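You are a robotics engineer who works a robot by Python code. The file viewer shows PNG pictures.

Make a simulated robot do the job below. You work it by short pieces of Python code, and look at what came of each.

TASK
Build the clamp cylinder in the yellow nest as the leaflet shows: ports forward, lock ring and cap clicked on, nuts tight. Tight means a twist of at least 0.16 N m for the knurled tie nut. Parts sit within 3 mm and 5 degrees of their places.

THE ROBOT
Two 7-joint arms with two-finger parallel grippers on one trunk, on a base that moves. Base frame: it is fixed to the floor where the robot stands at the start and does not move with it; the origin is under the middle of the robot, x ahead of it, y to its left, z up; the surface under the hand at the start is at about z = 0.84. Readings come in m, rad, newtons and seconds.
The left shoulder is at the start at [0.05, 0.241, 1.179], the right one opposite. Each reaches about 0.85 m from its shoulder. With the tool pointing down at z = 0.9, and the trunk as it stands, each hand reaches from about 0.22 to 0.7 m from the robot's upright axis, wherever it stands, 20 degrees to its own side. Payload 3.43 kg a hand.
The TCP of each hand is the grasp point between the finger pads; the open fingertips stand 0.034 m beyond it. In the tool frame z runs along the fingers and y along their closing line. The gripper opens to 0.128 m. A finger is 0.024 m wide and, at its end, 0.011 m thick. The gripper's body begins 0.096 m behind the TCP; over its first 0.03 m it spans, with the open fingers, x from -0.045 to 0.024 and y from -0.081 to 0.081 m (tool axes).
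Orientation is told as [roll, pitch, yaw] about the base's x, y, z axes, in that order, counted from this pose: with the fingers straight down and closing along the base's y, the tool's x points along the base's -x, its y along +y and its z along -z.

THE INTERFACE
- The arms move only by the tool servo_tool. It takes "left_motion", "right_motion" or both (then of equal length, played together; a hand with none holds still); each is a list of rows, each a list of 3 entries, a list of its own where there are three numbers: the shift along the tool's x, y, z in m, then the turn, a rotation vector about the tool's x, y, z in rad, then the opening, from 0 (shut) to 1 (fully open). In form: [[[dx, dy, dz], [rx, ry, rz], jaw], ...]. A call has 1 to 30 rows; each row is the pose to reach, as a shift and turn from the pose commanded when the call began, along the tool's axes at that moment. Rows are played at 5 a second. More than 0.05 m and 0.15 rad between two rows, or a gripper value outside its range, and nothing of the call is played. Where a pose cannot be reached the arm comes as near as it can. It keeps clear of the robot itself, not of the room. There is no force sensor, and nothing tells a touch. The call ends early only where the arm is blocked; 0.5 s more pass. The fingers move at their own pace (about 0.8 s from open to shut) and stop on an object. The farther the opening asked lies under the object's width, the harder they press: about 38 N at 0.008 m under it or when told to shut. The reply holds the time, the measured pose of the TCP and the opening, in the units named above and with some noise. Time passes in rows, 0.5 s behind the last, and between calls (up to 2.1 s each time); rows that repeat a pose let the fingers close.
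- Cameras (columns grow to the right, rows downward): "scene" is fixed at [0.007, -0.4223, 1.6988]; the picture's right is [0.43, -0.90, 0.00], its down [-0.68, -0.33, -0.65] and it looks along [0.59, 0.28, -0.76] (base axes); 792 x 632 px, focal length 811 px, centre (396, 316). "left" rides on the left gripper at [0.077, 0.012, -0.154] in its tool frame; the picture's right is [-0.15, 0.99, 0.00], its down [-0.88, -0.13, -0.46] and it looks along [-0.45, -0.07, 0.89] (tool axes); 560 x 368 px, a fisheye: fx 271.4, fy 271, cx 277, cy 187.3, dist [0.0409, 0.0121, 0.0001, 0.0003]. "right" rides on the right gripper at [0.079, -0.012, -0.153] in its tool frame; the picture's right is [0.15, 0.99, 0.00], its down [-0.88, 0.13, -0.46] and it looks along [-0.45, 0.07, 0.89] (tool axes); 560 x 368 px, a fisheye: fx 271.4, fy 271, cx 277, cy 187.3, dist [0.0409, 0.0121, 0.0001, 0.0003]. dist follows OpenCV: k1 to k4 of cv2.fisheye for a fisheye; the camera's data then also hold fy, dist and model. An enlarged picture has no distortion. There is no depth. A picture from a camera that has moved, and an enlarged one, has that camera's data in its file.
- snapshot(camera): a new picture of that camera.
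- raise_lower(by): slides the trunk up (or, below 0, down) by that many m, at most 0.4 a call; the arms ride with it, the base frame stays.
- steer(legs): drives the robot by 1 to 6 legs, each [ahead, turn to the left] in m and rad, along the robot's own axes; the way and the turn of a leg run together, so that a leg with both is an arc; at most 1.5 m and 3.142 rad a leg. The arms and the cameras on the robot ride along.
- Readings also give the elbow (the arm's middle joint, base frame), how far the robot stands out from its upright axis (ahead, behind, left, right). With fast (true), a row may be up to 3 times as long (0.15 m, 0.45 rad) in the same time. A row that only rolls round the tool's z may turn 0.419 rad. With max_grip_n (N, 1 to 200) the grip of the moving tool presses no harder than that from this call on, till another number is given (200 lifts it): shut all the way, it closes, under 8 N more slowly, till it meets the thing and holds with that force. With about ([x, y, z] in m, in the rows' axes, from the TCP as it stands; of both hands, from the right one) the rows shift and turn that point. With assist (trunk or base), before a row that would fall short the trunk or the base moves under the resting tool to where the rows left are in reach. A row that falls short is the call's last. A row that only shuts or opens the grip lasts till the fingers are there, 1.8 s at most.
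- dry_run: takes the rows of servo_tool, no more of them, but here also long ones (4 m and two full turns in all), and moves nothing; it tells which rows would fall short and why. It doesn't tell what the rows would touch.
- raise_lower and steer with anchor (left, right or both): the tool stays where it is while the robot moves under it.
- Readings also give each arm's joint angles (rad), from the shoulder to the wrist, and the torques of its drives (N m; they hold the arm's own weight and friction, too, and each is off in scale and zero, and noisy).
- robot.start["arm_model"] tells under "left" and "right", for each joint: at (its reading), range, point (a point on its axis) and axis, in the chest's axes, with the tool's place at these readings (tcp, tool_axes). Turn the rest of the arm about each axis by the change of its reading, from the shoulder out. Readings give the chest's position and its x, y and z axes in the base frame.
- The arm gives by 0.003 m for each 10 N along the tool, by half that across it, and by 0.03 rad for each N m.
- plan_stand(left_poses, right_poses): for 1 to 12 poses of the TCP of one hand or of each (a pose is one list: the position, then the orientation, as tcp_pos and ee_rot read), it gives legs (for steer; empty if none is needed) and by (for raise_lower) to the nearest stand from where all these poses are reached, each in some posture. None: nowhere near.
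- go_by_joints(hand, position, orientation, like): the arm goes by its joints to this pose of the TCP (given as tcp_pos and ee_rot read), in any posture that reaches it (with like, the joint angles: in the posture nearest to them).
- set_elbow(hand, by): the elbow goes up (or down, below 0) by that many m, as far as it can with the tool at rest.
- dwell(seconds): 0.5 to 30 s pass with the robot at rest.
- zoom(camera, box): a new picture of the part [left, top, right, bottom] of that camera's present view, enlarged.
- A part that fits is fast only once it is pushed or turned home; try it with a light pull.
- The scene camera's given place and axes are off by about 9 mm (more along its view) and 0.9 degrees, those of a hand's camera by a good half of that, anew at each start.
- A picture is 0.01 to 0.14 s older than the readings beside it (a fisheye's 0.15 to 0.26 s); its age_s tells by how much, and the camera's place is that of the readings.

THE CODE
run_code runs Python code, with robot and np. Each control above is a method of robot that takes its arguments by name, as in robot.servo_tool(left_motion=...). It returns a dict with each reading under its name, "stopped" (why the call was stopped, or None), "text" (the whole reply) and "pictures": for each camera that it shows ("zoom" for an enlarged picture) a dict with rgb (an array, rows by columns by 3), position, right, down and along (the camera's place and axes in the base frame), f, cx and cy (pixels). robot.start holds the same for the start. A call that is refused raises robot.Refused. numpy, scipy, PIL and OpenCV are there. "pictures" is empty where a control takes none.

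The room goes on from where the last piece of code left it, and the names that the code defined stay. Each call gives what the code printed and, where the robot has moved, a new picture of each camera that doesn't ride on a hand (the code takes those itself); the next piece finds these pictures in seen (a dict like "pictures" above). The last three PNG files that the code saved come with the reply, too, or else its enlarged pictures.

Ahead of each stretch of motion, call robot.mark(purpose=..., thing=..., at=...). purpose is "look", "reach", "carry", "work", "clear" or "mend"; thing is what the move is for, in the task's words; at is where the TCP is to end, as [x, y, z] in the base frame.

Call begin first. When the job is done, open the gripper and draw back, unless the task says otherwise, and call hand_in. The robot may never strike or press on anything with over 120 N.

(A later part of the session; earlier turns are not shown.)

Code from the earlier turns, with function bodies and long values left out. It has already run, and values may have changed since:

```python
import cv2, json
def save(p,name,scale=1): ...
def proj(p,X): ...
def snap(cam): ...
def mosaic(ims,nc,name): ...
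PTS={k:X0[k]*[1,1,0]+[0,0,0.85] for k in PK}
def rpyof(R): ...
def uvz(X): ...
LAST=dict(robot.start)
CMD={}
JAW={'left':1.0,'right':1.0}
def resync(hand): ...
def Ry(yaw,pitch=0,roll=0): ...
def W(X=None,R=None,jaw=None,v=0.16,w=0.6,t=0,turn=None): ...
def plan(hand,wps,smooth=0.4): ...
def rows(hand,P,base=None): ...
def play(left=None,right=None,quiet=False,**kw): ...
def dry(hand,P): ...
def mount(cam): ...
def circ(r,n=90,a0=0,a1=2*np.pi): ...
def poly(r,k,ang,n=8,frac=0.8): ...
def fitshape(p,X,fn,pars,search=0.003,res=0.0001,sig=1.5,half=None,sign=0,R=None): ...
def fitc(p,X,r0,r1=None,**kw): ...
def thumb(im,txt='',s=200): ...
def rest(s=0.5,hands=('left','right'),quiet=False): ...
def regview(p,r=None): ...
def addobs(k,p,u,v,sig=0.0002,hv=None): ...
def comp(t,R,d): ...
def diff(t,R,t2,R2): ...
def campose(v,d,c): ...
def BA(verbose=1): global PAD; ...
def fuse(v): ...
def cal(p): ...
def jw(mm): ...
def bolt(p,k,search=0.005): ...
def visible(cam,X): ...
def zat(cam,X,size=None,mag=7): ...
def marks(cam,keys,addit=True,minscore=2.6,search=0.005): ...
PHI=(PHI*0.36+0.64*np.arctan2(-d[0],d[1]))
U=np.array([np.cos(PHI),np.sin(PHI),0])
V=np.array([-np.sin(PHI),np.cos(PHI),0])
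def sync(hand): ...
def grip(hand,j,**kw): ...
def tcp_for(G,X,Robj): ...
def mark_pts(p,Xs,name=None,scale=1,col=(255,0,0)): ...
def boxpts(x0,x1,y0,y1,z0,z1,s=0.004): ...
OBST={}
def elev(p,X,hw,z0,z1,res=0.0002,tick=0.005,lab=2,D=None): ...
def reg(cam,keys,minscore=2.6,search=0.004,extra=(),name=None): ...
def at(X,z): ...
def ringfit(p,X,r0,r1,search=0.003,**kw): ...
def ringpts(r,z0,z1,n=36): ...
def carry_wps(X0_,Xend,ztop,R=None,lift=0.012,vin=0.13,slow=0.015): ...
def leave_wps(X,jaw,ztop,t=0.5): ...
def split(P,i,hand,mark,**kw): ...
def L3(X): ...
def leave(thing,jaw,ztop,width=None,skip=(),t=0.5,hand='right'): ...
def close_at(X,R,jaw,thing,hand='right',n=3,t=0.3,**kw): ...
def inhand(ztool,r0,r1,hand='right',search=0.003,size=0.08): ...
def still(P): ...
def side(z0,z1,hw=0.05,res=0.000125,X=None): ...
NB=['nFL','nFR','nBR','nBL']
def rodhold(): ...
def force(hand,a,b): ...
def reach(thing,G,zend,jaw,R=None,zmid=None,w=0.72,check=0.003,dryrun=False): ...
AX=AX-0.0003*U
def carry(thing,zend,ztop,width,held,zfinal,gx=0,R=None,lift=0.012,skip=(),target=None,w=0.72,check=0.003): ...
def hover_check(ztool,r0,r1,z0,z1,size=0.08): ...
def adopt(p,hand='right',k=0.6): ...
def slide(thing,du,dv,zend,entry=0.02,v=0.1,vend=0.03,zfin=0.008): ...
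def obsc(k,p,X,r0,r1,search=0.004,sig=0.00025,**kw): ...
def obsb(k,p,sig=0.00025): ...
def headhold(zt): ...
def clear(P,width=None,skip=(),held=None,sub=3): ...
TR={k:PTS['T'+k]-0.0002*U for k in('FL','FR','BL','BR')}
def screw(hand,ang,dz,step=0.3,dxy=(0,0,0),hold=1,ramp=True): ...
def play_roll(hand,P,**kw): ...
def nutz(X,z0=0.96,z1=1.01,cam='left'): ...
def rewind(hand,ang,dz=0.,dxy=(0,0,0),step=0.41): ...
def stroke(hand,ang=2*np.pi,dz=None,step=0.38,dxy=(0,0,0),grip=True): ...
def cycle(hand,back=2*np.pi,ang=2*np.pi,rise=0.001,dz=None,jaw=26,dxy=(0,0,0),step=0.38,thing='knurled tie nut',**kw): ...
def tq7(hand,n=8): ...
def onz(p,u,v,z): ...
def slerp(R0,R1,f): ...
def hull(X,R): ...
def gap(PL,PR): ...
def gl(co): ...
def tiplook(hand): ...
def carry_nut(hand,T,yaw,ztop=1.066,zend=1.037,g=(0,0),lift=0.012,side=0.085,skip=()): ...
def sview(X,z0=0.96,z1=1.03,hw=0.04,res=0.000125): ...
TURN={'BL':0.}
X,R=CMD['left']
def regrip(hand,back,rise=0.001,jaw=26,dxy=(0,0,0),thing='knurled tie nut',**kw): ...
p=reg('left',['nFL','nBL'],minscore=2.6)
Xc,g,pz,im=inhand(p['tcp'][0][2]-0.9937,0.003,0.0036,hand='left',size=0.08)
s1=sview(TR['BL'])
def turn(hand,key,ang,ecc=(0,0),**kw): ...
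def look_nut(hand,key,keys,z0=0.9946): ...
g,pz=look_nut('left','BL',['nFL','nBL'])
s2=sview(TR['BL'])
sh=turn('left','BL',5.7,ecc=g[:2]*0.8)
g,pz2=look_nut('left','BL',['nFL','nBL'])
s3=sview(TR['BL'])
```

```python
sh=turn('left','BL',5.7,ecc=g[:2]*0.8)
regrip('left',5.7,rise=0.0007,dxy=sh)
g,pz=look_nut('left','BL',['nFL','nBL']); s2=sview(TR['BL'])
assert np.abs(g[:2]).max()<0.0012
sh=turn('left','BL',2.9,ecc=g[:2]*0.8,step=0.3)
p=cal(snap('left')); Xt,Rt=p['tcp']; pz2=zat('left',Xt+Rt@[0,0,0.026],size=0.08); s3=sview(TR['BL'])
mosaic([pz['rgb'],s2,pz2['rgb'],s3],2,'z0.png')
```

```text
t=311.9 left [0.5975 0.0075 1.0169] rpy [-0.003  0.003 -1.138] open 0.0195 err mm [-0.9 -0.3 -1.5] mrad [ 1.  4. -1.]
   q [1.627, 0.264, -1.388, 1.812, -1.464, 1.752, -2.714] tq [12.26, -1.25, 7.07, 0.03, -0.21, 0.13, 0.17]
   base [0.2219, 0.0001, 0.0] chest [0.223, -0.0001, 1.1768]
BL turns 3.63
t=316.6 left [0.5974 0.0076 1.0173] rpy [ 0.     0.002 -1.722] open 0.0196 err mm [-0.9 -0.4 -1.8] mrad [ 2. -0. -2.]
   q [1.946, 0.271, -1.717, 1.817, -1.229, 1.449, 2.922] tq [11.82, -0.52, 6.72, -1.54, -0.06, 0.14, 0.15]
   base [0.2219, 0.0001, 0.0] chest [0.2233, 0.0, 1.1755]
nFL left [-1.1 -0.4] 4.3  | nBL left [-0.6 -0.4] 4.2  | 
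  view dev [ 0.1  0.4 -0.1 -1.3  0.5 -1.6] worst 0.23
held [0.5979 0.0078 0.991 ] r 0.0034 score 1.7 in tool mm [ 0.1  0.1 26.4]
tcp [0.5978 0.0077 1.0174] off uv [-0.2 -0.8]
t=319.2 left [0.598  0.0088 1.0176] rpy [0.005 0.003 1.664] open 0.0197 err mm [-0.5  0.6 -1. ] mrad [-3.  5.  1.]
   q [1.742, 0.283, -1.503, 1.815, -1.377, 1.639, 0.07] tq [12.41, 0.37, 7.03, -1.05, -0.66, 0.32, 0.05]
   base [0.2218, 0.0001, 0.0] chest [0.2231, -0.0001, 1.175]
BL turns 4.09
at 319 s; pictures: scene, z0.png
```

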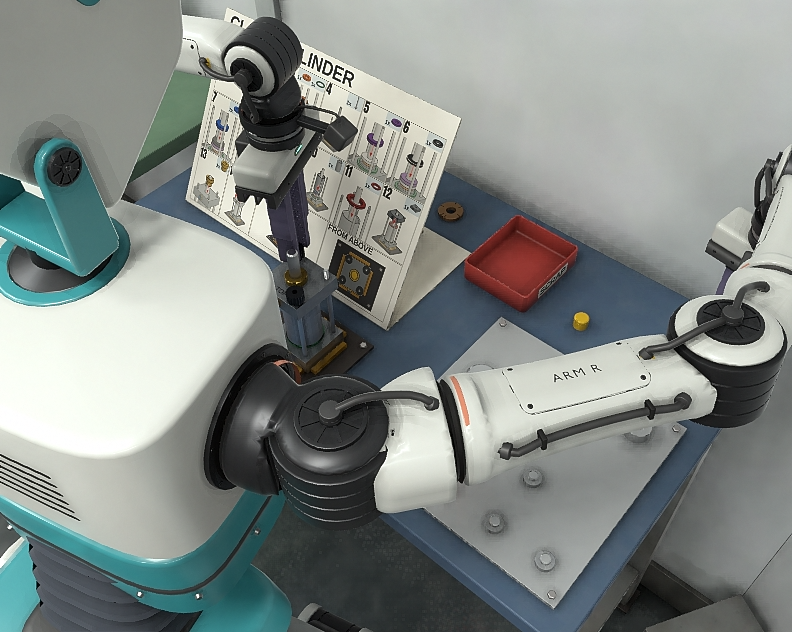

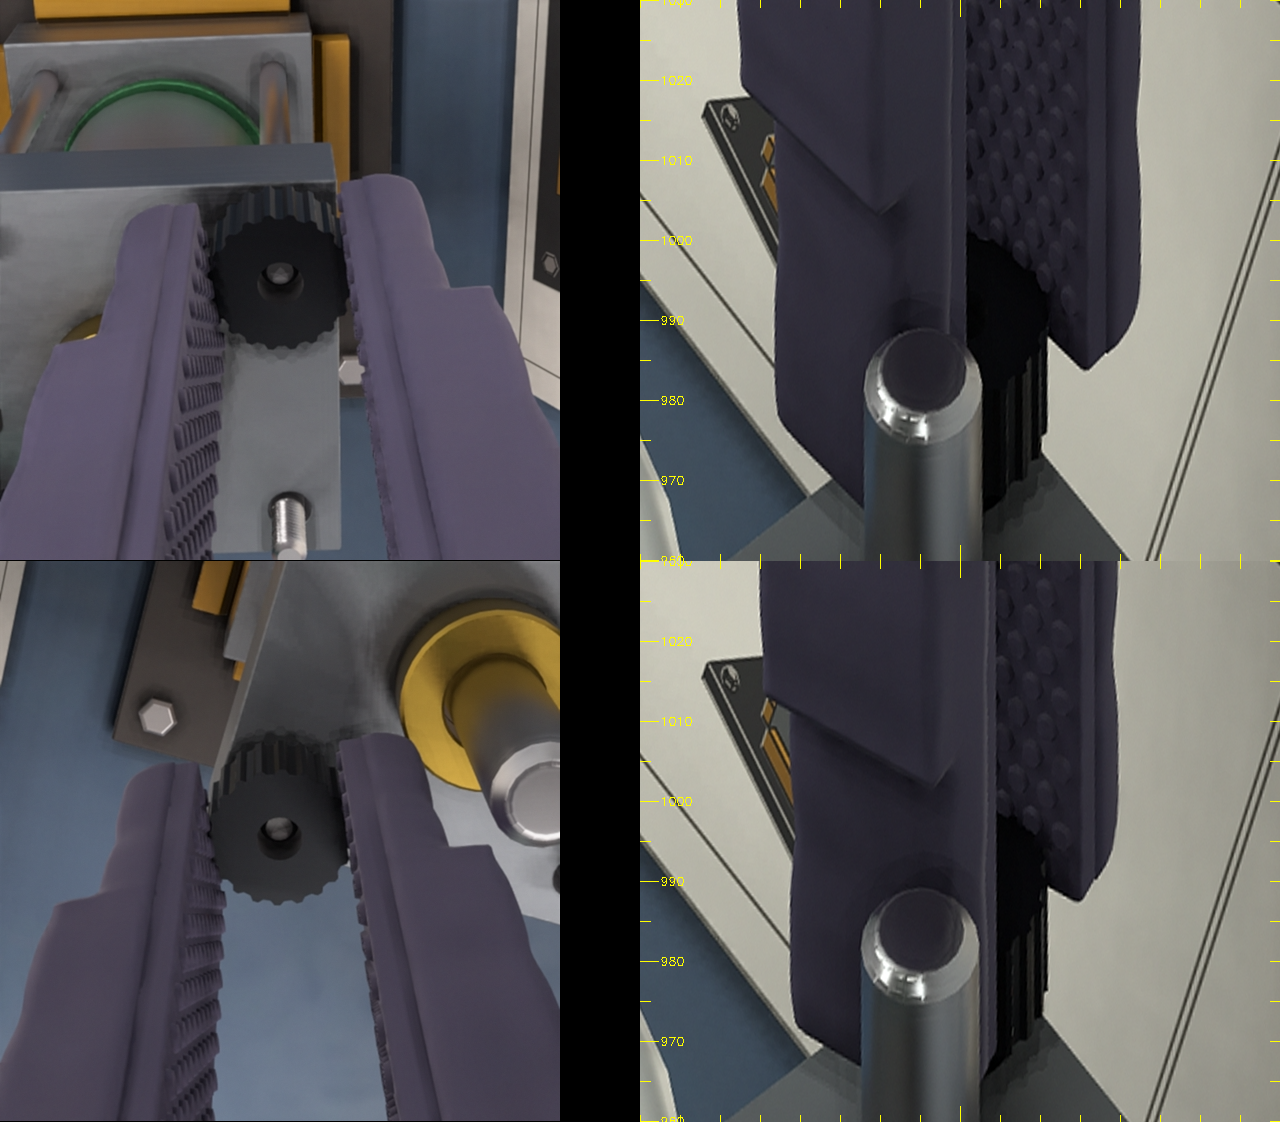

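```python
def topview(hand,zt=0.0265,hw=0.016,res=0.00006,gain=None):
    p=cal(snap(hand)); Xt,Rt=p['tcp']; C=Xt+Rt@[0,0,zt]; z=zat(hand,C,size=0.045)
    xs=np.arange(-hw,hw,res); Q=C+xs[None,:,None]*Rt[:,1]-xs[:,None,None]*Rt[:,0]
    uv=proj(z,Q.reshape(-1,3)).reshape(len(xs),len(xs),2).astype(np.float32); im=cv2.remap(z['rgb'],uv[...,0],uv[...,1],cv2.INTER_CUBIC)
    im=(255*(im/255.)**0.55).astype(np.uint8).copy(); c=len(xs)//2
    cv2.line(im,(c,0),(c,2*c),(255,255,0),1); cv2.line(im,(0,c),(2*c,c),(255,255,0),1); return im
t0=topview('left')
sh=turn('left','BL',0.45,step=0.15,dz=0)
t1=topview('left')
mosaic([t0,t1],2,'z0.png')
```

```text
t=320.3 left [0.5981 0.0085 1.0177] rpy [0.001 0.    1.211] open 0.0197 err mm [-0.4  0.3 -0.9] mrad [ 0.  1. -2.]
   q [1.719, 0.278, -1.477, 1.817, -1.398, 1.665, -0.379] tq [11.93, -0.75, 7.35, -0.11, -0.24, 0.07, 0.19]
   base [0.2219, 0.0001, 0.0] chest [0.2234, 0.0, 1.175]
BL turns 4.16
at 320 s; pictures: scene, z0.png
```

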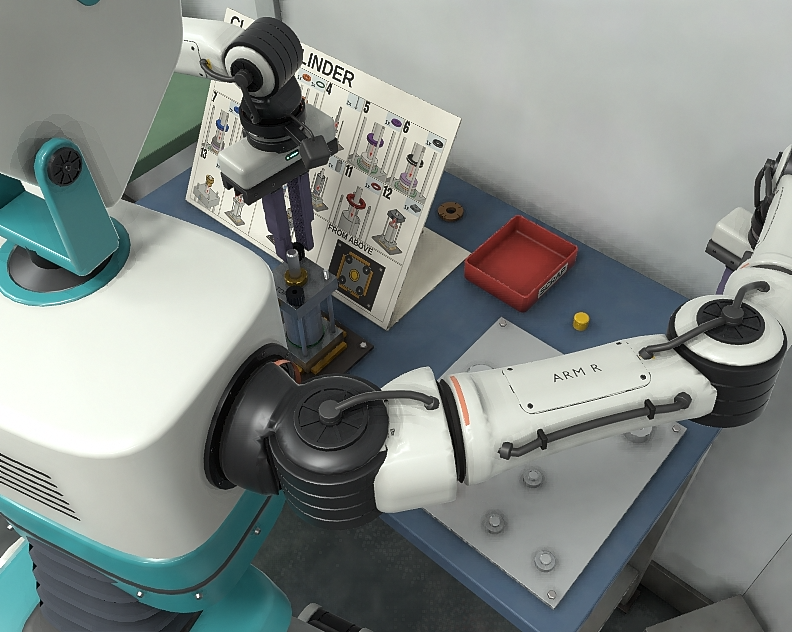

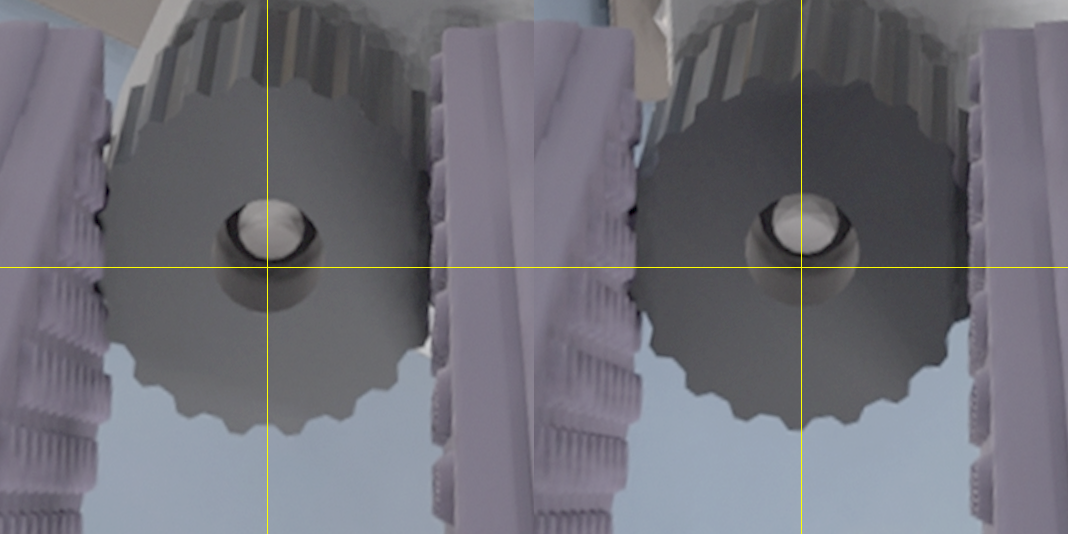

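```python
def tighten(hand,ang,grip=None,step=0.15,hold=0,pre=True):
    X,R=CMD[hand]; robot.mark(purpose='work',thing='knurled tie nut',at=L3(X))
    P=([(X,R,0.0)] if (grip and pre) else [])+screw(hand,ang,0,step=step,hold=hold,ramp=False)
    return play_roll(hand,P,**({'max_grip_n':grip} if grip else {}))
r=tighten('left',0.24,grip=30,step=0.12)
t2=topview('left')
mosaic([t1,t2],2,'z0.png')
```

```text
t=321.2 left [0.5978 0.0084 1.0187] rpy [0.002 0.    0.979] open 0.0192 err mm [-0.7  0.2  0.1] mrad [1. 2. 6.]
   q [1.707, 0.278, -1.464, 1.815, -1.407, 1.679, -0.607] tq [11.87, -1.1, 7.18, -0.09, -0.19, 0.13, 0.0]
   base [0.2219, 0.0001, 0.0] chest [0.2234, -0.0001, 1.175]
at 321 s; pictures: scene, z0.png
```

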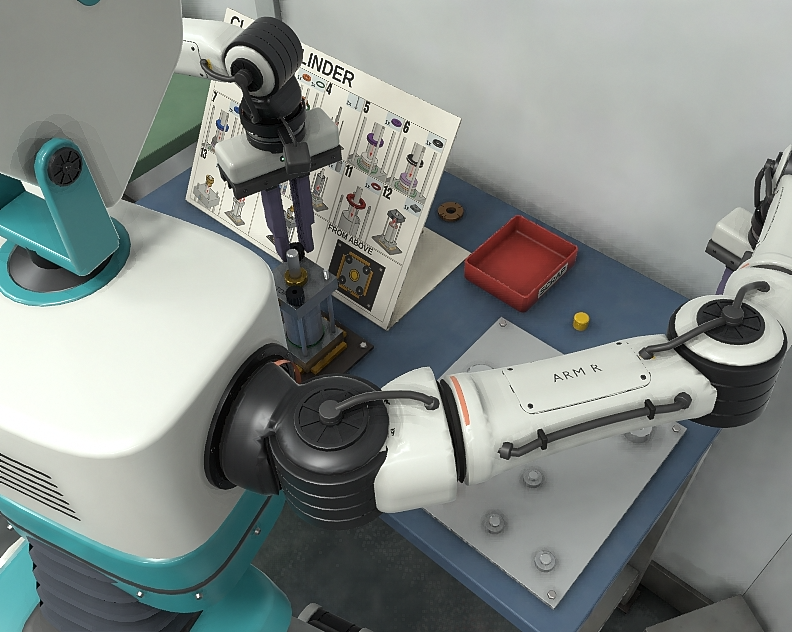

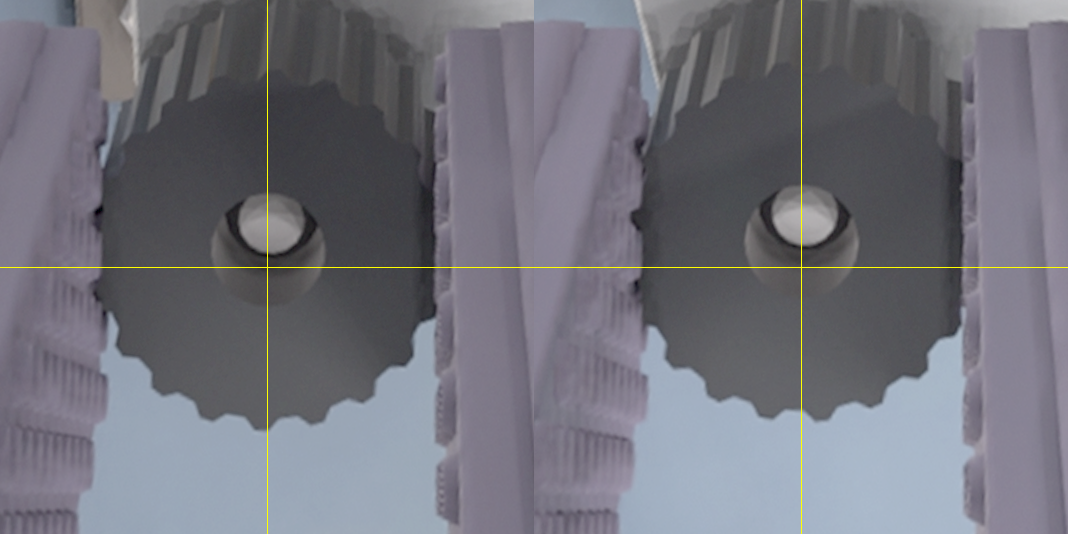

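```python
r=tighten('left',0.2,grip=200,step=0.1)
t3=topview('left')
mosaic([t2,t3],2,'z0.png')
```

```text
t=322.1 left [0.5983 0.008  1.0187] rpy [0.001 0.002 0.785] open 0.0191 err mm [-0.2 -0.2  0.1] mrad [-1.  2. 12.]
   q [1.696, 0.278, -1.452, 1.813, -1.415, 1.688, -0.801] tq [12.08, -1.46, 6.85, -0.02, 0.05, 0.35, -0.11]
   base [0.2219, 0.0, 0.0] chest [0.2234, -0.0001, 1.175]
at 322 s; pictures: scene, z0.png
```

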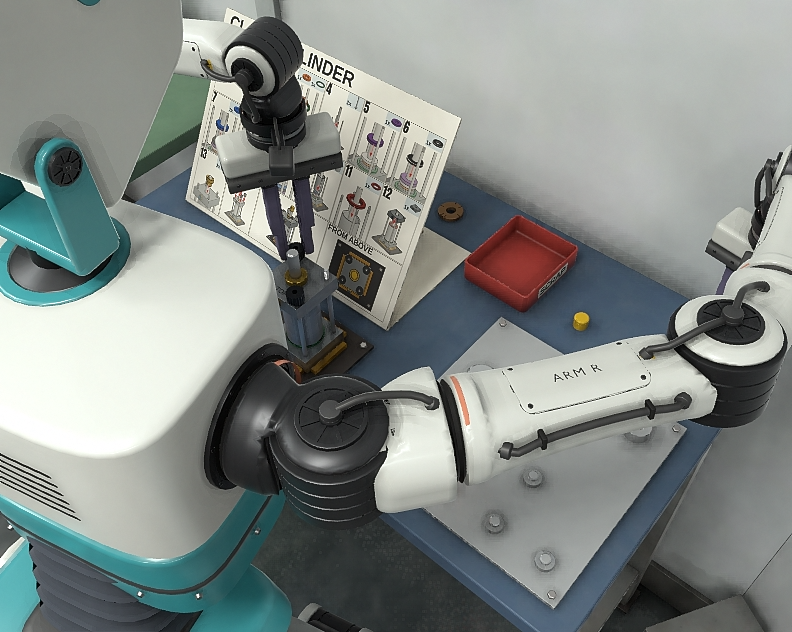

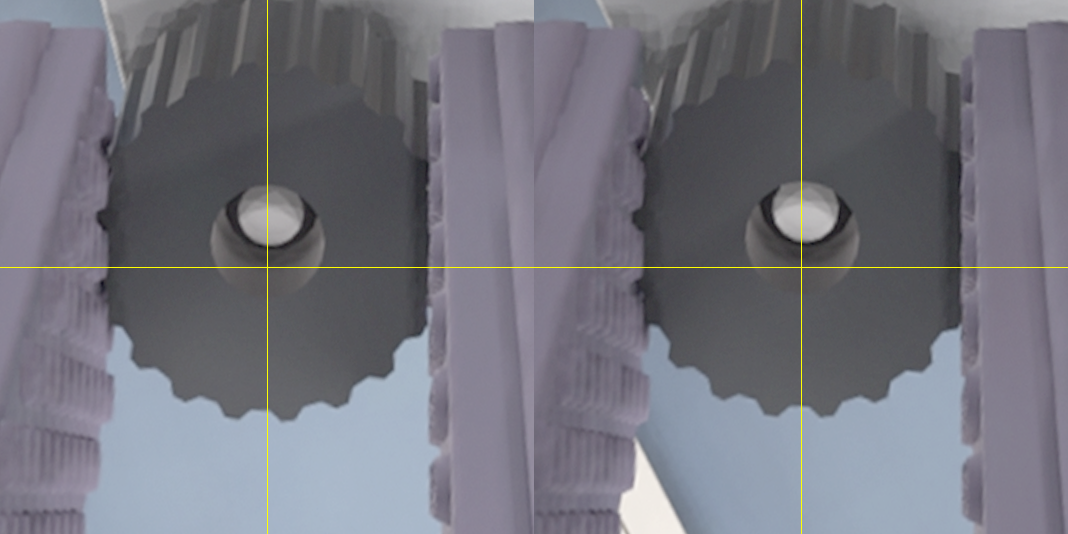

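```python
OBST['nutBL']=(TR['BL'][0],TR['BL'][1],0.011,0.9907)
def letgo(hand,ztop=1.068,jaw=26,thing='knurled tie nut'):
    X,R=CMD[hand]; robot.mark(purpose='clear',thing=thing,at=L3(at(X,ztop)))
    j0=JAW[hand]; JAW[hand]=jw(jaw); P=[(X,R,jw(jaw))]+plan(hand,[W(X+[0,0,0.012],v=0.06),W(at(X,ztop),v=0.16)],smooth=0.3); JAW[hand]=j0
    return play(**{hand:P})
letgo('left')
X,R=CMD['left']; NAp=PTS['nutA']; d=at(NAp-X,0); y0=rpyof(R)[2]; y1=PHI+np.pi; print(y0,y1)
PL=still(plan('left',[W(at(X+0.3*d,1.07),turn=0.3*(y1-y0),jaw=jw(34),v=0.2,w=0.72),W(at(X+0.92*d,0.985),turn=0.6*(y1-y0),jaw=jw(42),v=0.2,w=0.72),W(at(NAp,0.935),turn=0.1*(y1-y0),v=0.14,w=0.72),W(at(NAp,0.915),v=0.05)]))
c=clear(PL); dry('left',PL); assert c>0.008
robot.mark(purpose='reach',thing='knurled tie nut',at=L3(at(NAp,0.915)))
play(left=PL)
p=reg('left',NB,minscore=2.6)
pz=zat('left',NAp,size=0.08)
Xn,r_,s,im=ringfit(pz,NAp,0.003,0.0036,search=0.005); print('nutA',Xn,r_,s,'tcp',p['tcp'][0],rpyof(p['tcp'][1]))
mosaic([pz['rgb'],sview(AX,0.93,1.03,hw=0.06)],2,'z0.png'); save(p,'l.png',1.5)
```

```text
t=324.0 left [0.5987 0.0088 1.0668] rpy [0.001 0.    0.775] open 0.0263 err mm [ 0.2  0.6 -1.2] mrad [1. 1. 2.]
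   q [1.773, 0.26, -1.382, 1.759, -1.328, 1.765, -0.822] tq [12.34, -0.66, 6.82, -0.59, -0.11, 0.06, 0.27]
   base [0.2219, 0.0001, 0.0] chest [0.2234, 0.0, 1.175]
0.7731853071795874 2.8722062016075087
clearance mm: {'rod': (23.7, 0.0)} rows 21
every row is in reach
t=328.4 left [0.5739 0.2163 0.9147] rpy [-0.003  0.     2.877] open 0.0413 err mm [-0.8  0.5 -0.3] mrad [ 3. -1.  5.]
   q [1.597, 1.002, -1.689, 2.234, -1.618, 1.487, 0.969] tq [9.06, -1.69, 6.25, 0.95, -0.18, 0.05, 0.22]
   base [0.2219, 0.0001, 0.0] chest [0.2221, -0.0008, 1.1746]
nFL left [0.5 0.1] 3.5  | nFR left [ 0.8 -0.5] 2.0 skip | nBR left [-0.3 -0.3] 2.8  | nBL left [-0.3 -0.9] 4.1  | 
  view dev [-0.  -0.1 -0.1 -1.5 -1.6 -0.3] worst 0.45
nutA [0.5746 0.2153 0.859 ] 0.0032999999999999995 4.497435641336845 tcp [0.5739 0.2164 0.9148] [-0.0015 -0.0016  2.8773]
at 328 s; pictures: scene, z0.png, l.png
```

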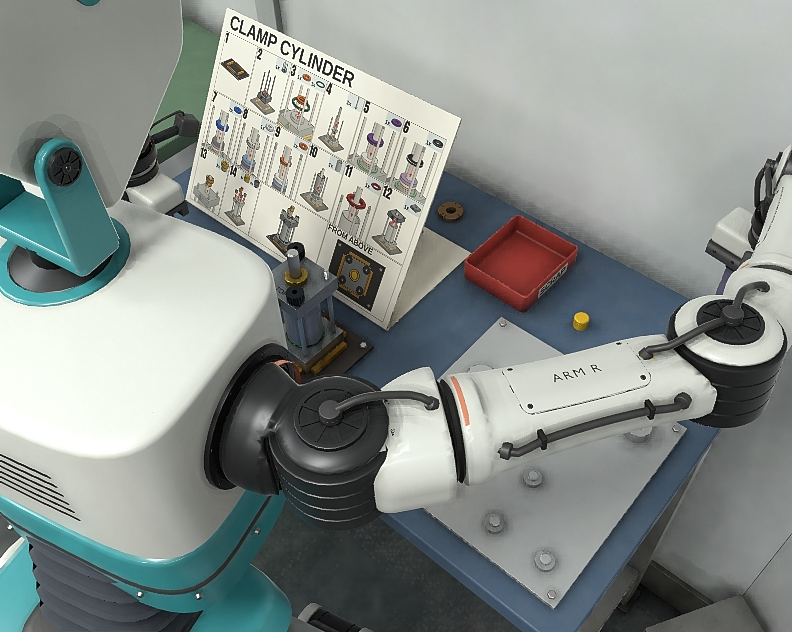

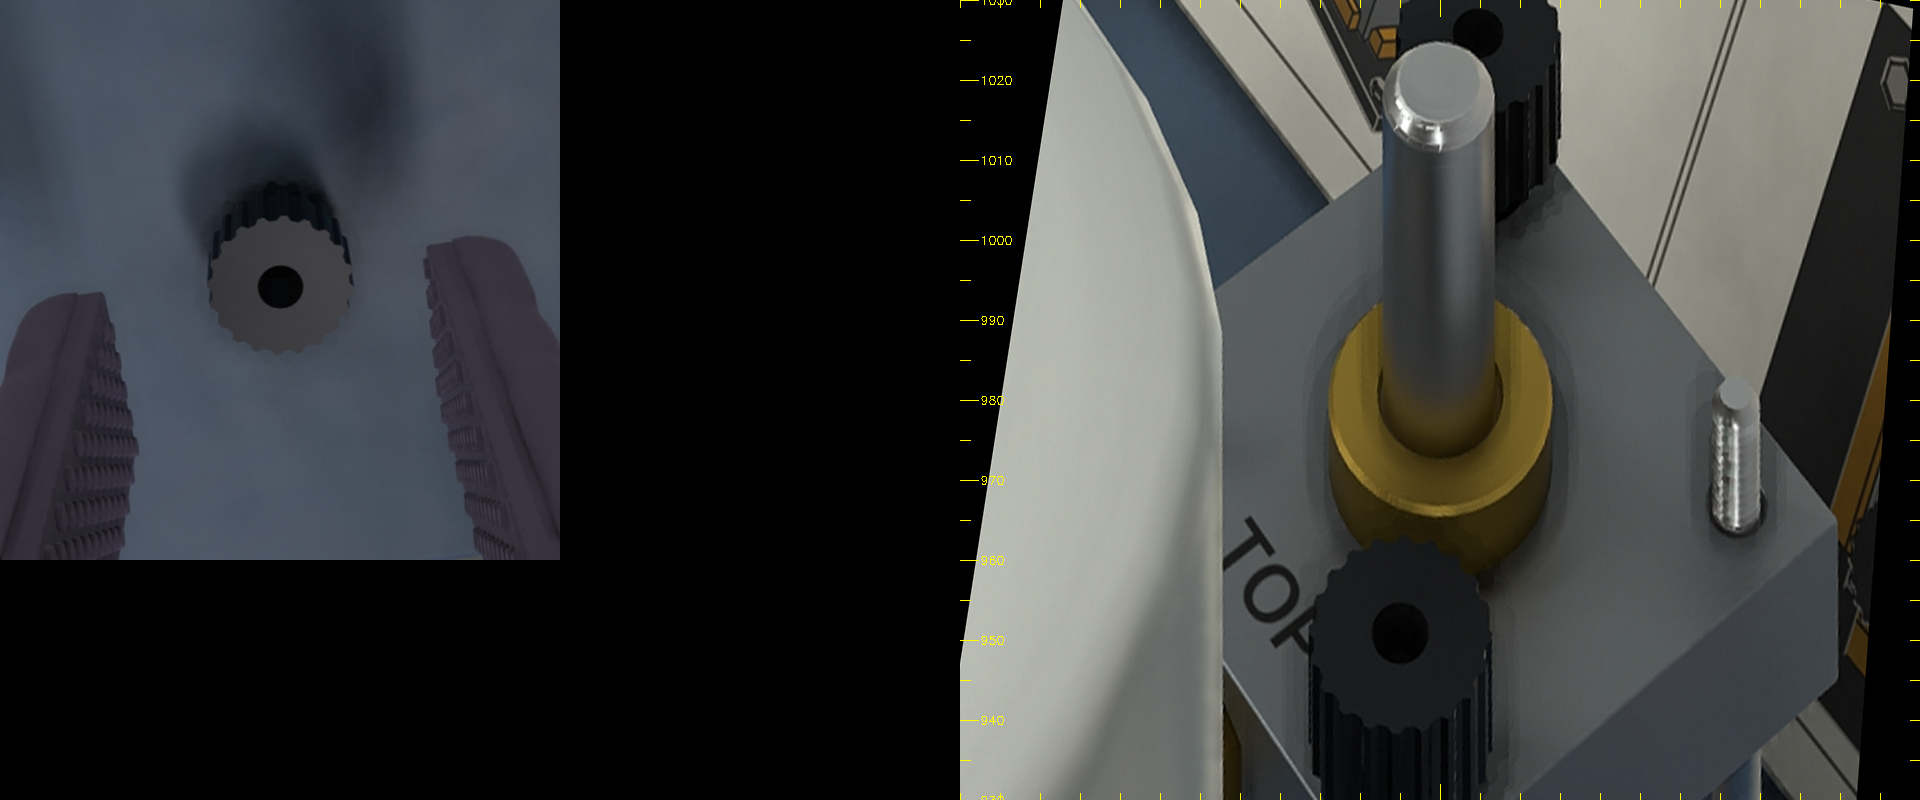

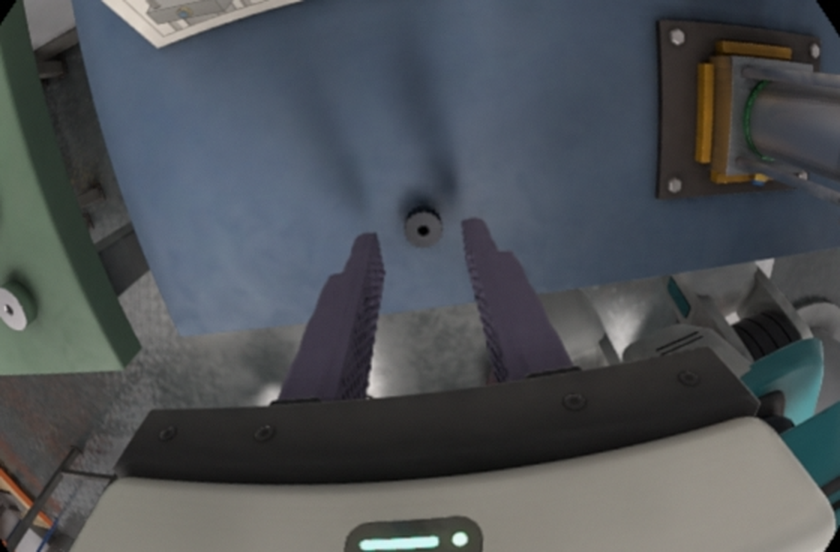

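```python
snap('scene')
for k_,z_,r0,r1 in (('BR',0.9857,0.0016,0.0023),('FR',0.9906,0.003,0.0036),('BL',0.9905,0.003,0.0036)):
    zs=zat('scene',at(TR[k_],z_),size=0.1); Xs_,r_,s,im=ringfit(zs,at(TR[k_],z_),r0,r1,search=0.002); print(k_,np.round(uvz(Xs_-TR[k_])[:2]*1000,1),round(r_,4),round(s,1))
def grab_nut(hand,Xg,keys):
    p=reg(hand,keys,minscore=2.8) if keys else cal(snap(hand))
    pz=zat(hand,Xg,size=0.08); Xn,r_,s,im=ringfit(pz,Xg,0.003,0.0036,search=0.004); print('nut',Xn,round(r_,4),round(s,1),'tcp',p['tcp'][0],rpyof(p['tcp'][1]))
    assert s>2 and np.linalg.norm(Xn-Xg)<0.003
    Rc=Ry(rpyof(CMD[hand][1])[2]); adopt(p,hand,k=1); G=at(Xn,0.8858)
    robot.mark(purpose='reach',thing='knurled tie nut',at=L3(G))
    P=plan(hand,[W(at(G,0.897),Rc,jw(32),v=0.06),W(G,v=0.03)],smooth=0.2); P+=[(P[-1][0],P[-1][1],0.0)]*2
    play(**{hand:P},max_grip_n=15)
    p=reg(hand,keys,minscore=2.8) if keys else cal(snap(hand)); print(p['tcp'][0],rpyof(p['tcp'][1]))
    Xc,g,pz,im=inhand(p['tcp'][0][2]-0.859,0.003,0.0036,hand=hand,size=0.07); adopt(p,hand,k=1)
    return g,pz
g,pz=grab_nut('right',PTS['nutD'],None); gD=g
save(pz,'z0.png')
P,c,Xe=carry_nut('right',TR['BR'],1.15,g=g[:2]); dry('right',P)
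```

```text
BR [-0.2 -0.2] 0.0019 2.8
FR [-0.5  0.1] 0.0034 2.8
BL [ 0.3 -0.5] 0.0033 2.7
nut [ 0.7708 -0.5163  0.859 ] 0.0034 3.2 tcp [ 0.7712 -0.5164  0.9131] [ 0.0005 -0.0031 -0.4124]
t=331.5 right [ 0.7717 -0.5169  0.8862] rpy [-0.002  0.003 -0.423] open 0.02 err mm [ 0.9 -0.6  0.4] mrad [-1.  4. -4.]
   q [1.539, 0.915, -1.73, 0.85, -1.463, 1.422, -2.789] tq [14.46, 0.5, 4.32, -1.14, 0.02, -0.06, -0.05]
   base [0.2219, 0.0001, 0.0] chest [0.2222, -0.0007, 1.1746]
[ 0.7717 -0.5165  0.8865] [-0.0019  0.004  -0.424 ]
held [ 0.7713 -0.5166  0.859 ] r 0.0034 score 3.1 in tool mm [ 0.2 -0.2 27.5]
clearance mm: {'tie+1-1': (7.0, 19.0), 'rod': (5.2, 18.0), 'tube': (20.5, 19.0), 'collar': (19.3, 19.0), 'nutFR': (22.2, 19.0), 'table': (3.9, 0.0)} rows 21
every row is in reach
at 332 s; pictures: scene, z0.png
```

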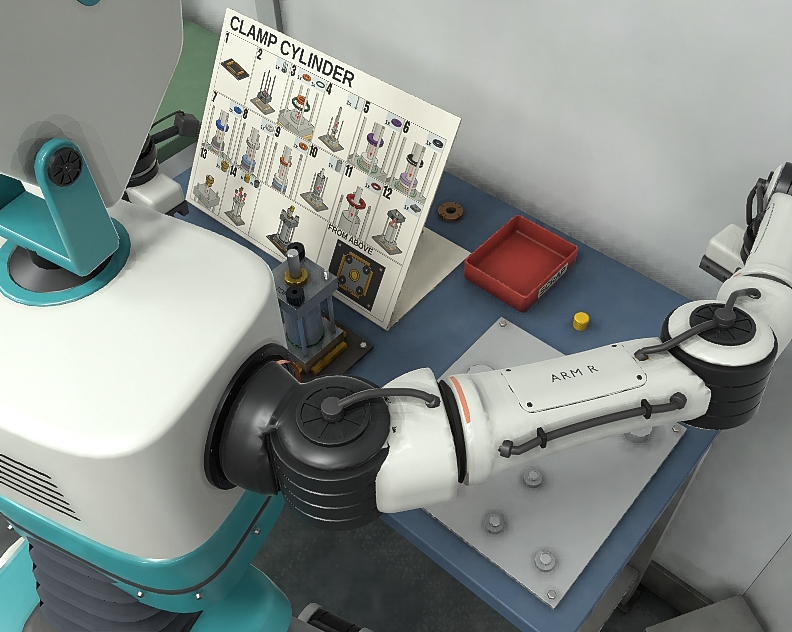

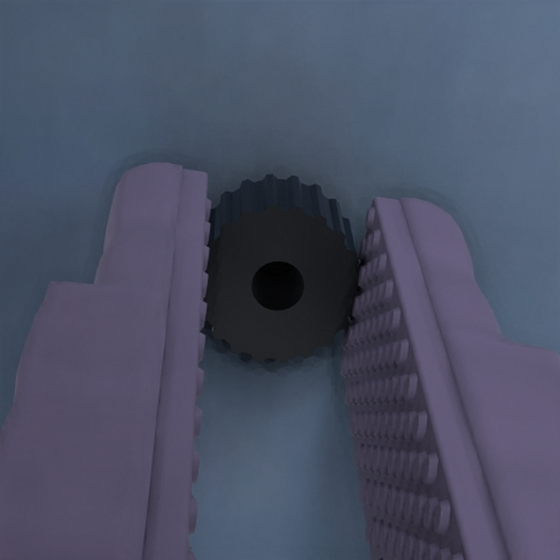

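```python
P,c,Xe=carry_nut('right',TR['BR'],1.15,g=gD[:2],zend=1.039,ztop=1.068); assert c>0.004
robot.mark(purpose='carry',thing='knurled tie nut',at=L3(at(Xe,1.021)))
play(right=P)
p=reg('right',NB,minscore=3.0); print(p['tcp'][0],rpyof(p['tcp'][1]))
Xc,g,pz,im=inhand(gD[2],0.003,0.0036,hand='right',size=0.08); print('off uv',np.round(uvz(Xc-TR['BR'])[:2]*1000,1))
mosaic([pz['rgb'],sview(TR['BR'])],2,'z0.png')
print(LAST["right joints allow a turn about the tool's z of"])
```

```text
clearance mm: {'tie+1-1': (8.8, 19.0), 'rod': (5.2, 18.0), 'tube': (22.5, 19.0), 'collar': (20.5, 19.0), 'nutFR': (23.4, 19.0), 'table': (3.9, 0.0)} rows 21
t=336.6 right [ 0.5825 -0.0423  1.0405] rpy [0.    0.002 1.147] open 0.02 err mm [-2.3 -1.   1.5] mrad [-2.  1. -3.]
   q [1.841, 0.389, -1.531, 1.923, -1.285, 1.618, -2.745] tq [12.3, -0.23, 5.68, -2.41, 0.04, 0.01, -0.07]
   base [0.2219, 0.0001, 0.0] chest [0.2239, 0.0002, 1.1761]
nFL right [-2.3 -0.3] 1.6 skip | nFR right [-0.7  1. ] 4.7  | nBR right [-0.   0.4] 4.5  | nBL right [-3.9 -3.8] 1.0 skip | 
  view dev [-0.1 -0.8  0.1 -0.2  0.7 -0.2] worst 0.33
[ 0.5833 -0.0425  1.0404] [0.0002 0.0027 1.1472]
held [ 0.5833 -0.0429  1.0129] r 0.0034 score 2.4 in tool mm [ 0.2 -0.1 27.5]
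off uv [-1.2 -1.6]
[6.283, -0.175]
at 337 s; pictures: scene, z0.png
```

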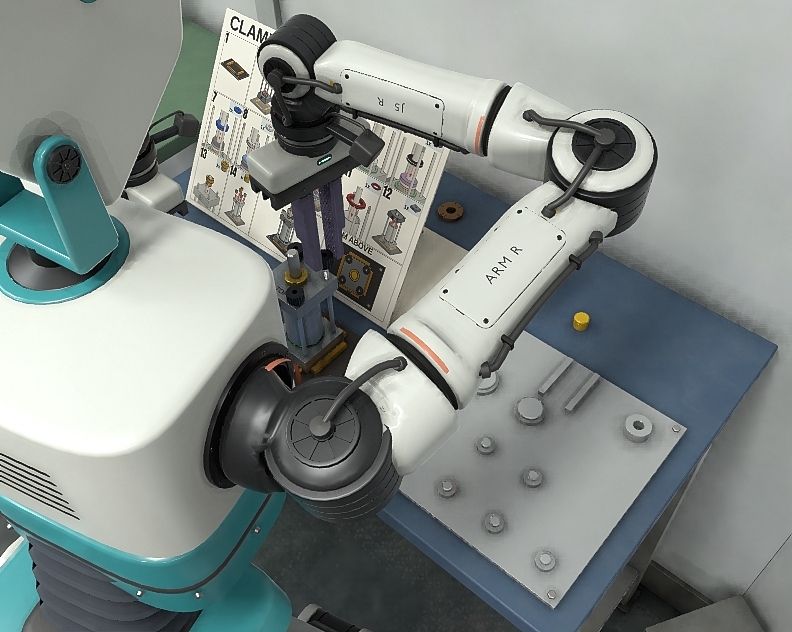

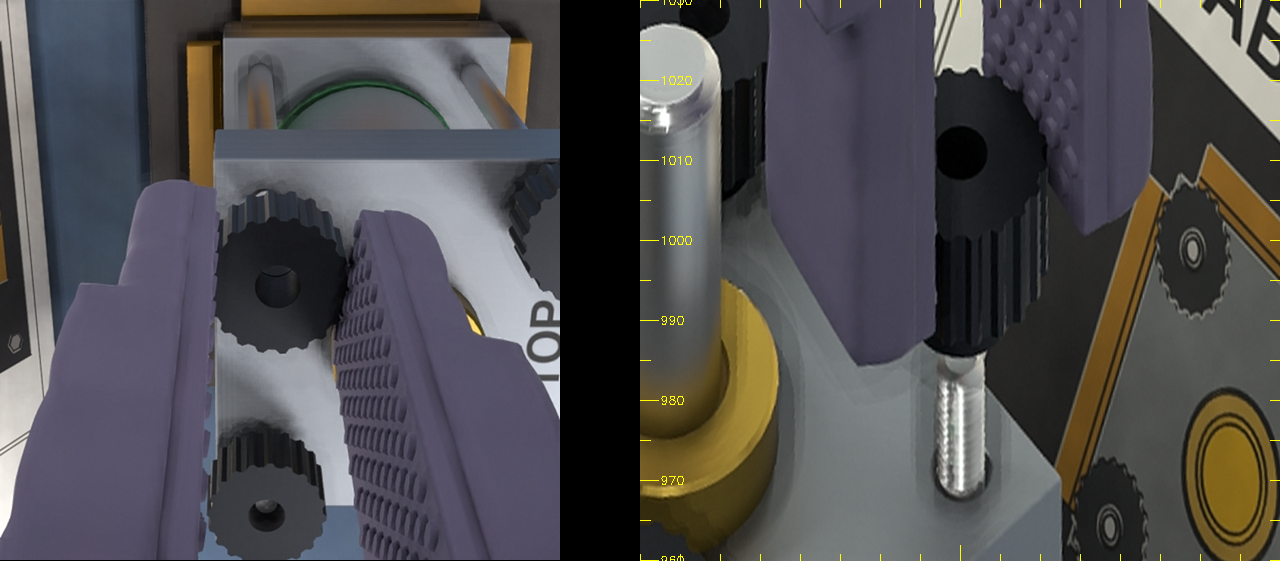

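```python
adopt(p,'right',k=1)
X=CMD['right'][0]; X1=X+0.0011*U+0.0014*V
robot.mark(purpose='carry',thing='knurled tie nut',at=L3(at(X1,1.021)))
A0=LAST
play(right=still(plan('right',[W(X1-[0,0,0.002],Ry(1.15),t=0.4),W(at(X1,1.0212),v=0.02)],smooth=0.3)))
print('force',np.round(force('right',A0,LAST),1))
p=reg('right',['nFR','nBR'],minscore=3.0); print(p['tcp'][0],rpyof(p['tcp'][1]))
Xc,g,pz,im=inhand(gD[2],0.003,0.0036,hand='right',size=0.08); print('off uv',np.round(uvz(Xc-TR['BR'])[:2]*1000,1))
def sheight(key,zg):
    snap('scene'); zs=zat('scene',at(TR[key],zg),size=0.1); X0=at(TR[key],zg); Xs_,r_,s,im=ringfit(zs,X0,0.003,0.0036,search=0.003)
    d=Xs_-zs['position']; hd=np.array([d[0],d[1],0]); k=((X0-zs['position'])@hd)/(d@hd); z=(zs['position']+k*d)
    print(key,'top by scene',round(z[2],4),'side',round(np.cross(hd/np.linalg.norm(hd),z-X0)[2]*1000,1),'score',round(s,1)); return z[2]
sheight('BR',0.9946)
mosaic([pz['rgb'],sview(TR['BR'])],2,'z0.png')
print(LAST["right joints allow a turn about the tool's z of"])
```

```text
t=338.8 right [ 0.5839 -0.0411  1.0213] rpy [-0.001 -0.005  1.153] open 0.0194 err mm [-0.8  0.4  0.1] mrad [ 4. -3.  3.]
   q [1.806, 0.393, -1.553, 1.943, -1.332, 1.587, -2.744] tq [12.03, 0.22, 4.87, -1.31, 0.02, -0.17, -0.04]
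   base [0.2219, 0.0, 0.0] chest [0.2237, 0.0001, 1.1761]
force [-0.1  0.3 -2. ]
nFR right [-0.3  0.3] 4.9  | nBR right [ 0.2 -0. ] 4.7  | 
  view dev [ 0.  -0.6  0.4  0.9  0.2 -0.8] worst 0.23
[ 0.5845 -0.0414  1.0209] [-0.0019 -0.0048  1.1538]
held [ 0.5845 -0.0416  0.9934] r 0.0034 score 1.8 in tool mm [ 0.3 -0.1 27.5]
off uv [-0.3 -0.1]
BR top by scene 0.9943 side -0.2 score 3.3
[6.283, -0.175]
at 339 s; pictures: scene, z0.png
```

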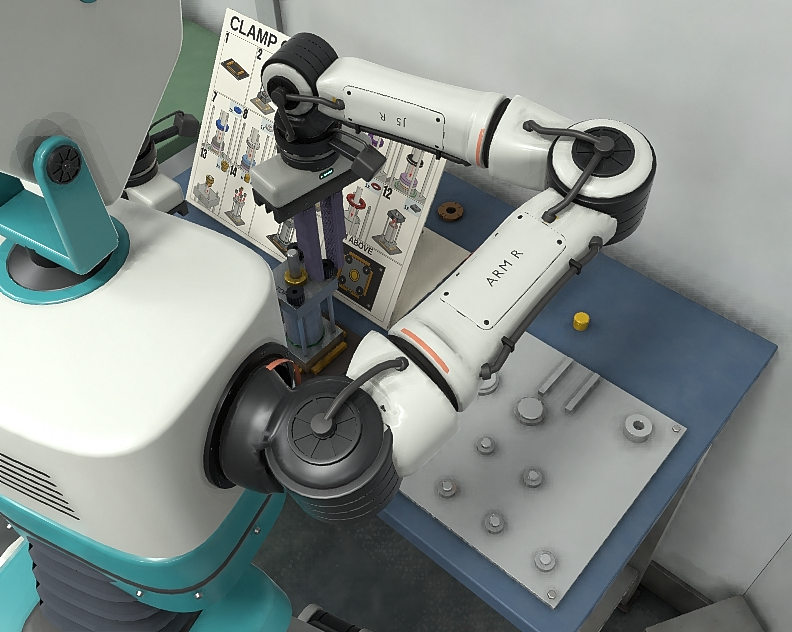

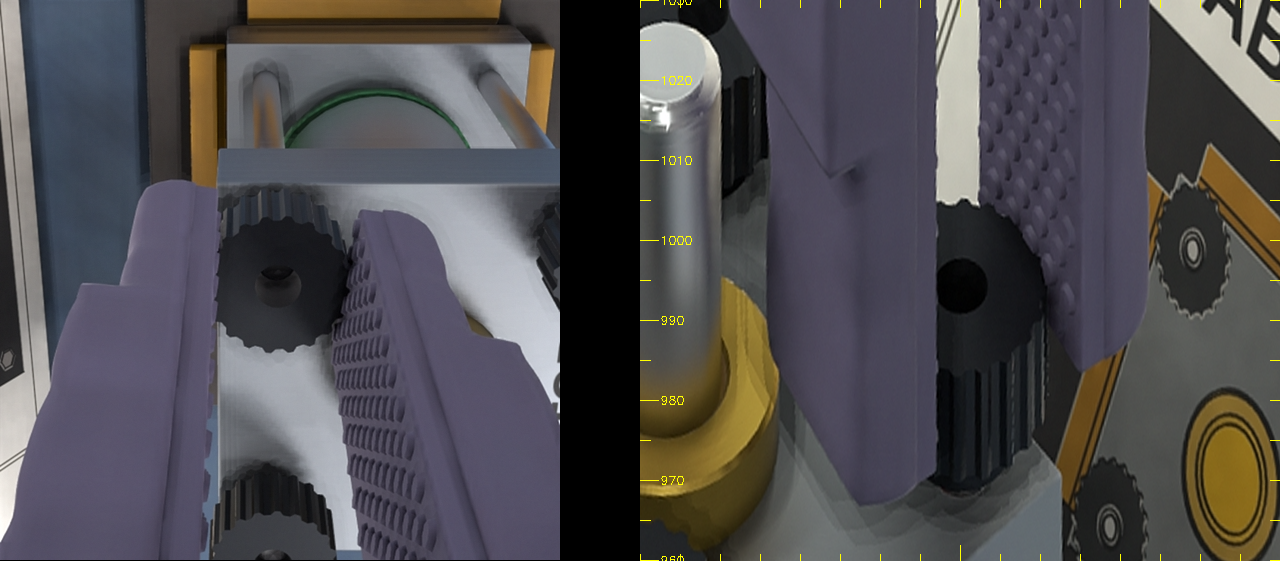

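```python
TURN['BR']=0.
RK=['nFR','nBR']
sh=turn('right','BR',5.6,ecc=(0.0002,0),dz=0.0014)
regrip('right',5.6,rise=-0.0003,dxy=sh)
z1=sheight('BR',0.9935); g,pz=look_nut('right','BR',RK,z0=0.9945)
assert z1<0.9939 and np.abs(g[:2]).max()<0.0012
sh=turn('right','BR',5.6,ecc=g[:2]*0.7)
regrip('right',5.6,rise=0.0007,dxy=sh)
z2=sheight('BR',0.9926); g,pz2=look_nut('right','BR',RK,z0=0.9945)
mosaic([pz2['rgb'],sview(TR['BR'])],2,'z0.png')
```

```text
t=342.4 right [ 0.5843 -0.0425  1.0202] rpy [-0.001 -0.007  1.833] open 0.0198 err mm [-0.3 -1.   0.4] mrad [ 7.  1. -0.]
   q [2.429, 0.194, -2.215, 1.939, -0.794, 1.012, 2.532] tq [10.54, 1.1, 2.85, -4.61, -0.17, -0.59, -0.01]
   base [0.2219, 0.0001, 0.0] chest [0.2235, 0.0002, 1.1756]
BR turns 0.89
t=347.4 right [ 0.5847 -0.0411  1.0185] rpy [-0.003 -0.002  1.153] open 0.0198 err mm [ 0.1  0.5 -1. ] mrad [ 1. -4.  3.]
   q [1.801, 0.389, -1.56, 1.941, -1.34, 1.585, -2.744] tq [12.65, 0.12, 5.68, -1.87, 0.03, -0.05, -0.06]
   base [0.2219, 0.0001, 0.0] chest [0.2238, -0.0014, 1.1779]
BR top by scene 0.9934 side -0.1 score 3.1
nFR right [0.3 0. ] 4.6  | nBR right [ 0.8 -0.5] 4.8  | 
  view dev [-0.4  0.1  0.7 -0.1  1.4 -2.2] worst 0.23
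held [ 0.5844 -0.0421  0.9936] r 0.0034 score 1.7 in tool mm [ 1.4 -0.2 24.2]
tcp [ 0.5848 -0.0407  1.0178] off uv [-0.2 -0.6]
Traceback (most recent call last):
  File "code125", line 7, in <module>
    assert z1<0.9939 and np.abs(g[:2]).max()<0.0012
           ^^^^^^^^^^^^^^^^^^^^^^^^^^^^^^^^^^^^^^^^
AssertionError
at 347 s; pictures: scene, 1378_zoom.png, 1379_zoom.png, 1381_zoom.png
```

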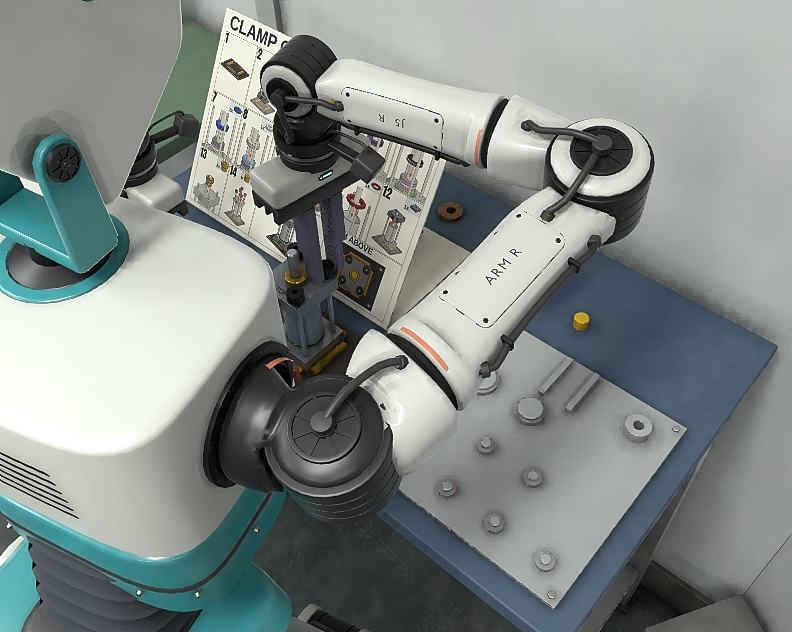

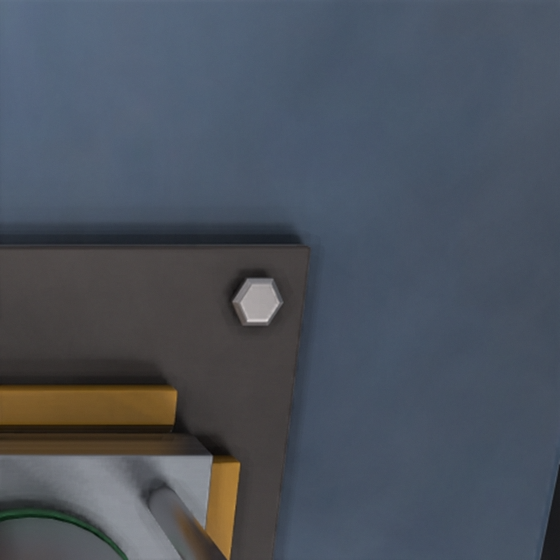

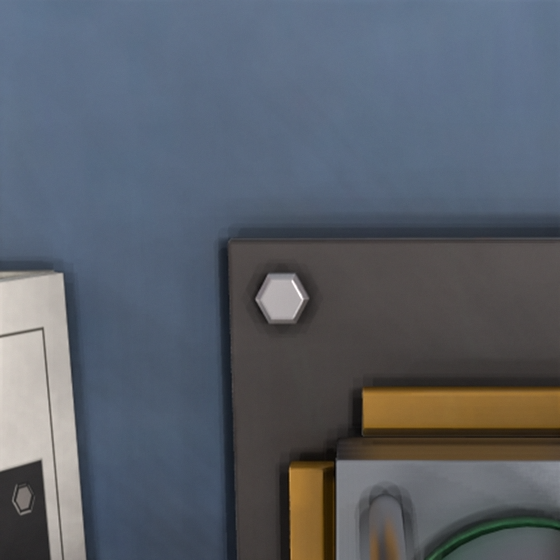

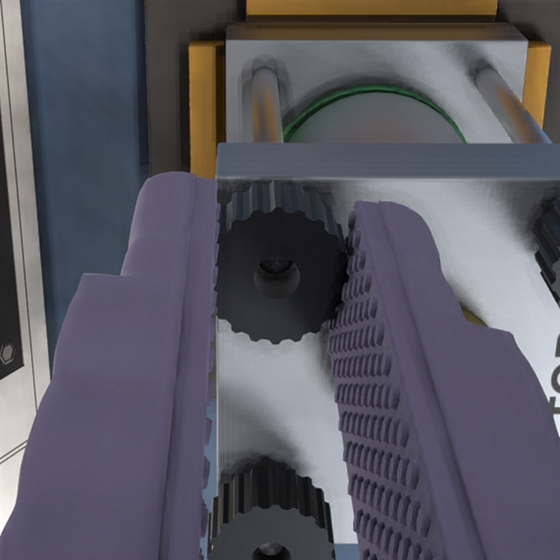

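```python
sh=turn('right','BR',5.6,ecc=(0.0009,0),dz=0.0006)
regrip('right',5.6,rise=0.0008,dxy=sh)
z2=sheight('BR',0.9926); g,pz2=look_nut('right','BR',RK,z0=0.9945)
assert z2<0.9931 and np.abs(g[:2]).max()<0.0015
sh=turn('right','BR',5.6,ecc=(g[0]*0.6,0))
regrip('right',5.6,rise=0.0008,dxy=sh)
z3=sheight('BR',0.9917); g,pz2=look_nut('right','BR',RK,z0=0.9945)
mosaic([pz2['rgb'],sview(TR['BR'])],2,'z0.png')
```

```text
t=351.4 right [ 0.5831 -0.0413  1.0177] rpy [-0.001 -0.005  1.836] open 0.0198 err mm [-0.9  0.3 -1.2] mrad [5. 0. 3.]
   q [2.403, 0.208, -2.19, 1.946, -0.836, 1.026, 2.564] tq [11.59, 2.55, 4.35, -4.28, -0.04, 0.0, -0.07]
   base [0.2219, 0.0001, 0.0] chest [0.2232, -0.0002, 1.1766]
BR turns 1.78
t=357.3 right [ 0.5842 -0.0417  1.0197] rpy [ 0.    -0.007  1.158] open 0.0195 err mm [-0.1  0.8 -0. ] mrad [ 6. -3.  8.]
   q [1.796, 0.396, -1.548, 1.946, -1.34, 1.59, -2.745] tq [11.27, 0.32, 5.07, -1.6, -0.11, -0.23, -0.02]
   base [0.2219, 0.0001, 0.0] chest [0.2229, -0.0003, 1.177]
BR top by scene 0.9922 side -0.2 score 2.9
nFR right [0.1 0.4] 4.9  | nBR right [0.8 0.3] 4.6  | 
  view dev [ 0.4  0.1  0.5 -0.3  0.6  1. ] worst 0.29
held [ 0.584  -0.0422  0.9927] r 0.0034 score 1.8 in tool mm [ 0.3 -0.2 26.4]
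tcp [ 0.584  -0.042   1.0192] off uv [-0.6 -0.8]
t=360.9 right [ 0.5829 -0.0419  1.0178] rpy [-0.001 -0.004  1.835] open 0.0195 err mm [-1.2  0.6 -1. ] mrad [4. 0. 2.]
   q [2.395, 0.216, -2.18, 1.943, -0.845, 1.042, 2.569] tq [11.62, 1.39, 3.27, -5.11, -0.28, -0.42, 0.0]
   base [0.2219, 0.0001, 0.0] chest [0.2227, 0.0002, 1.1774]
BR turns 2.67
t=365.9 right [ 0.5831 -0.0419  1.0181] rpy [-0.001  0.002  1.153] open 0.0196 err mm [-1.1  0.8 -1.5] mrad [-2. -0.  3.]
   q [1.785, 0.391, -1.545, 1.943, -1.347, 1.599, -2.737] tq [12.52, -0.01, 5.95, -1.82, -0.06, 0.01, -0.07]
   base [0.2219, 0.0001, 0.0] chest [0.2238, 0.0002, 1.178]
BR top by scene 0.9913 side -0.1 score 3.2
nFR right [-0.6 -0.1] 4.8  | nBR right [-0.  -0.3] 4.5  | 
  view dev [-0.8 -0.9  0.4 -0.2 -1.  -0.4] worst 0.23
held [ 0.5842 -0.0422  0.9918] r 0.0034 score 1.8 in tool mm [ 0.6 -0.2 25.8]
tcp [ 0.5842 -0.0416  1.0177] off uv [-0.4 -0.8]
at 366 s; pictures: scene, z0.png
```

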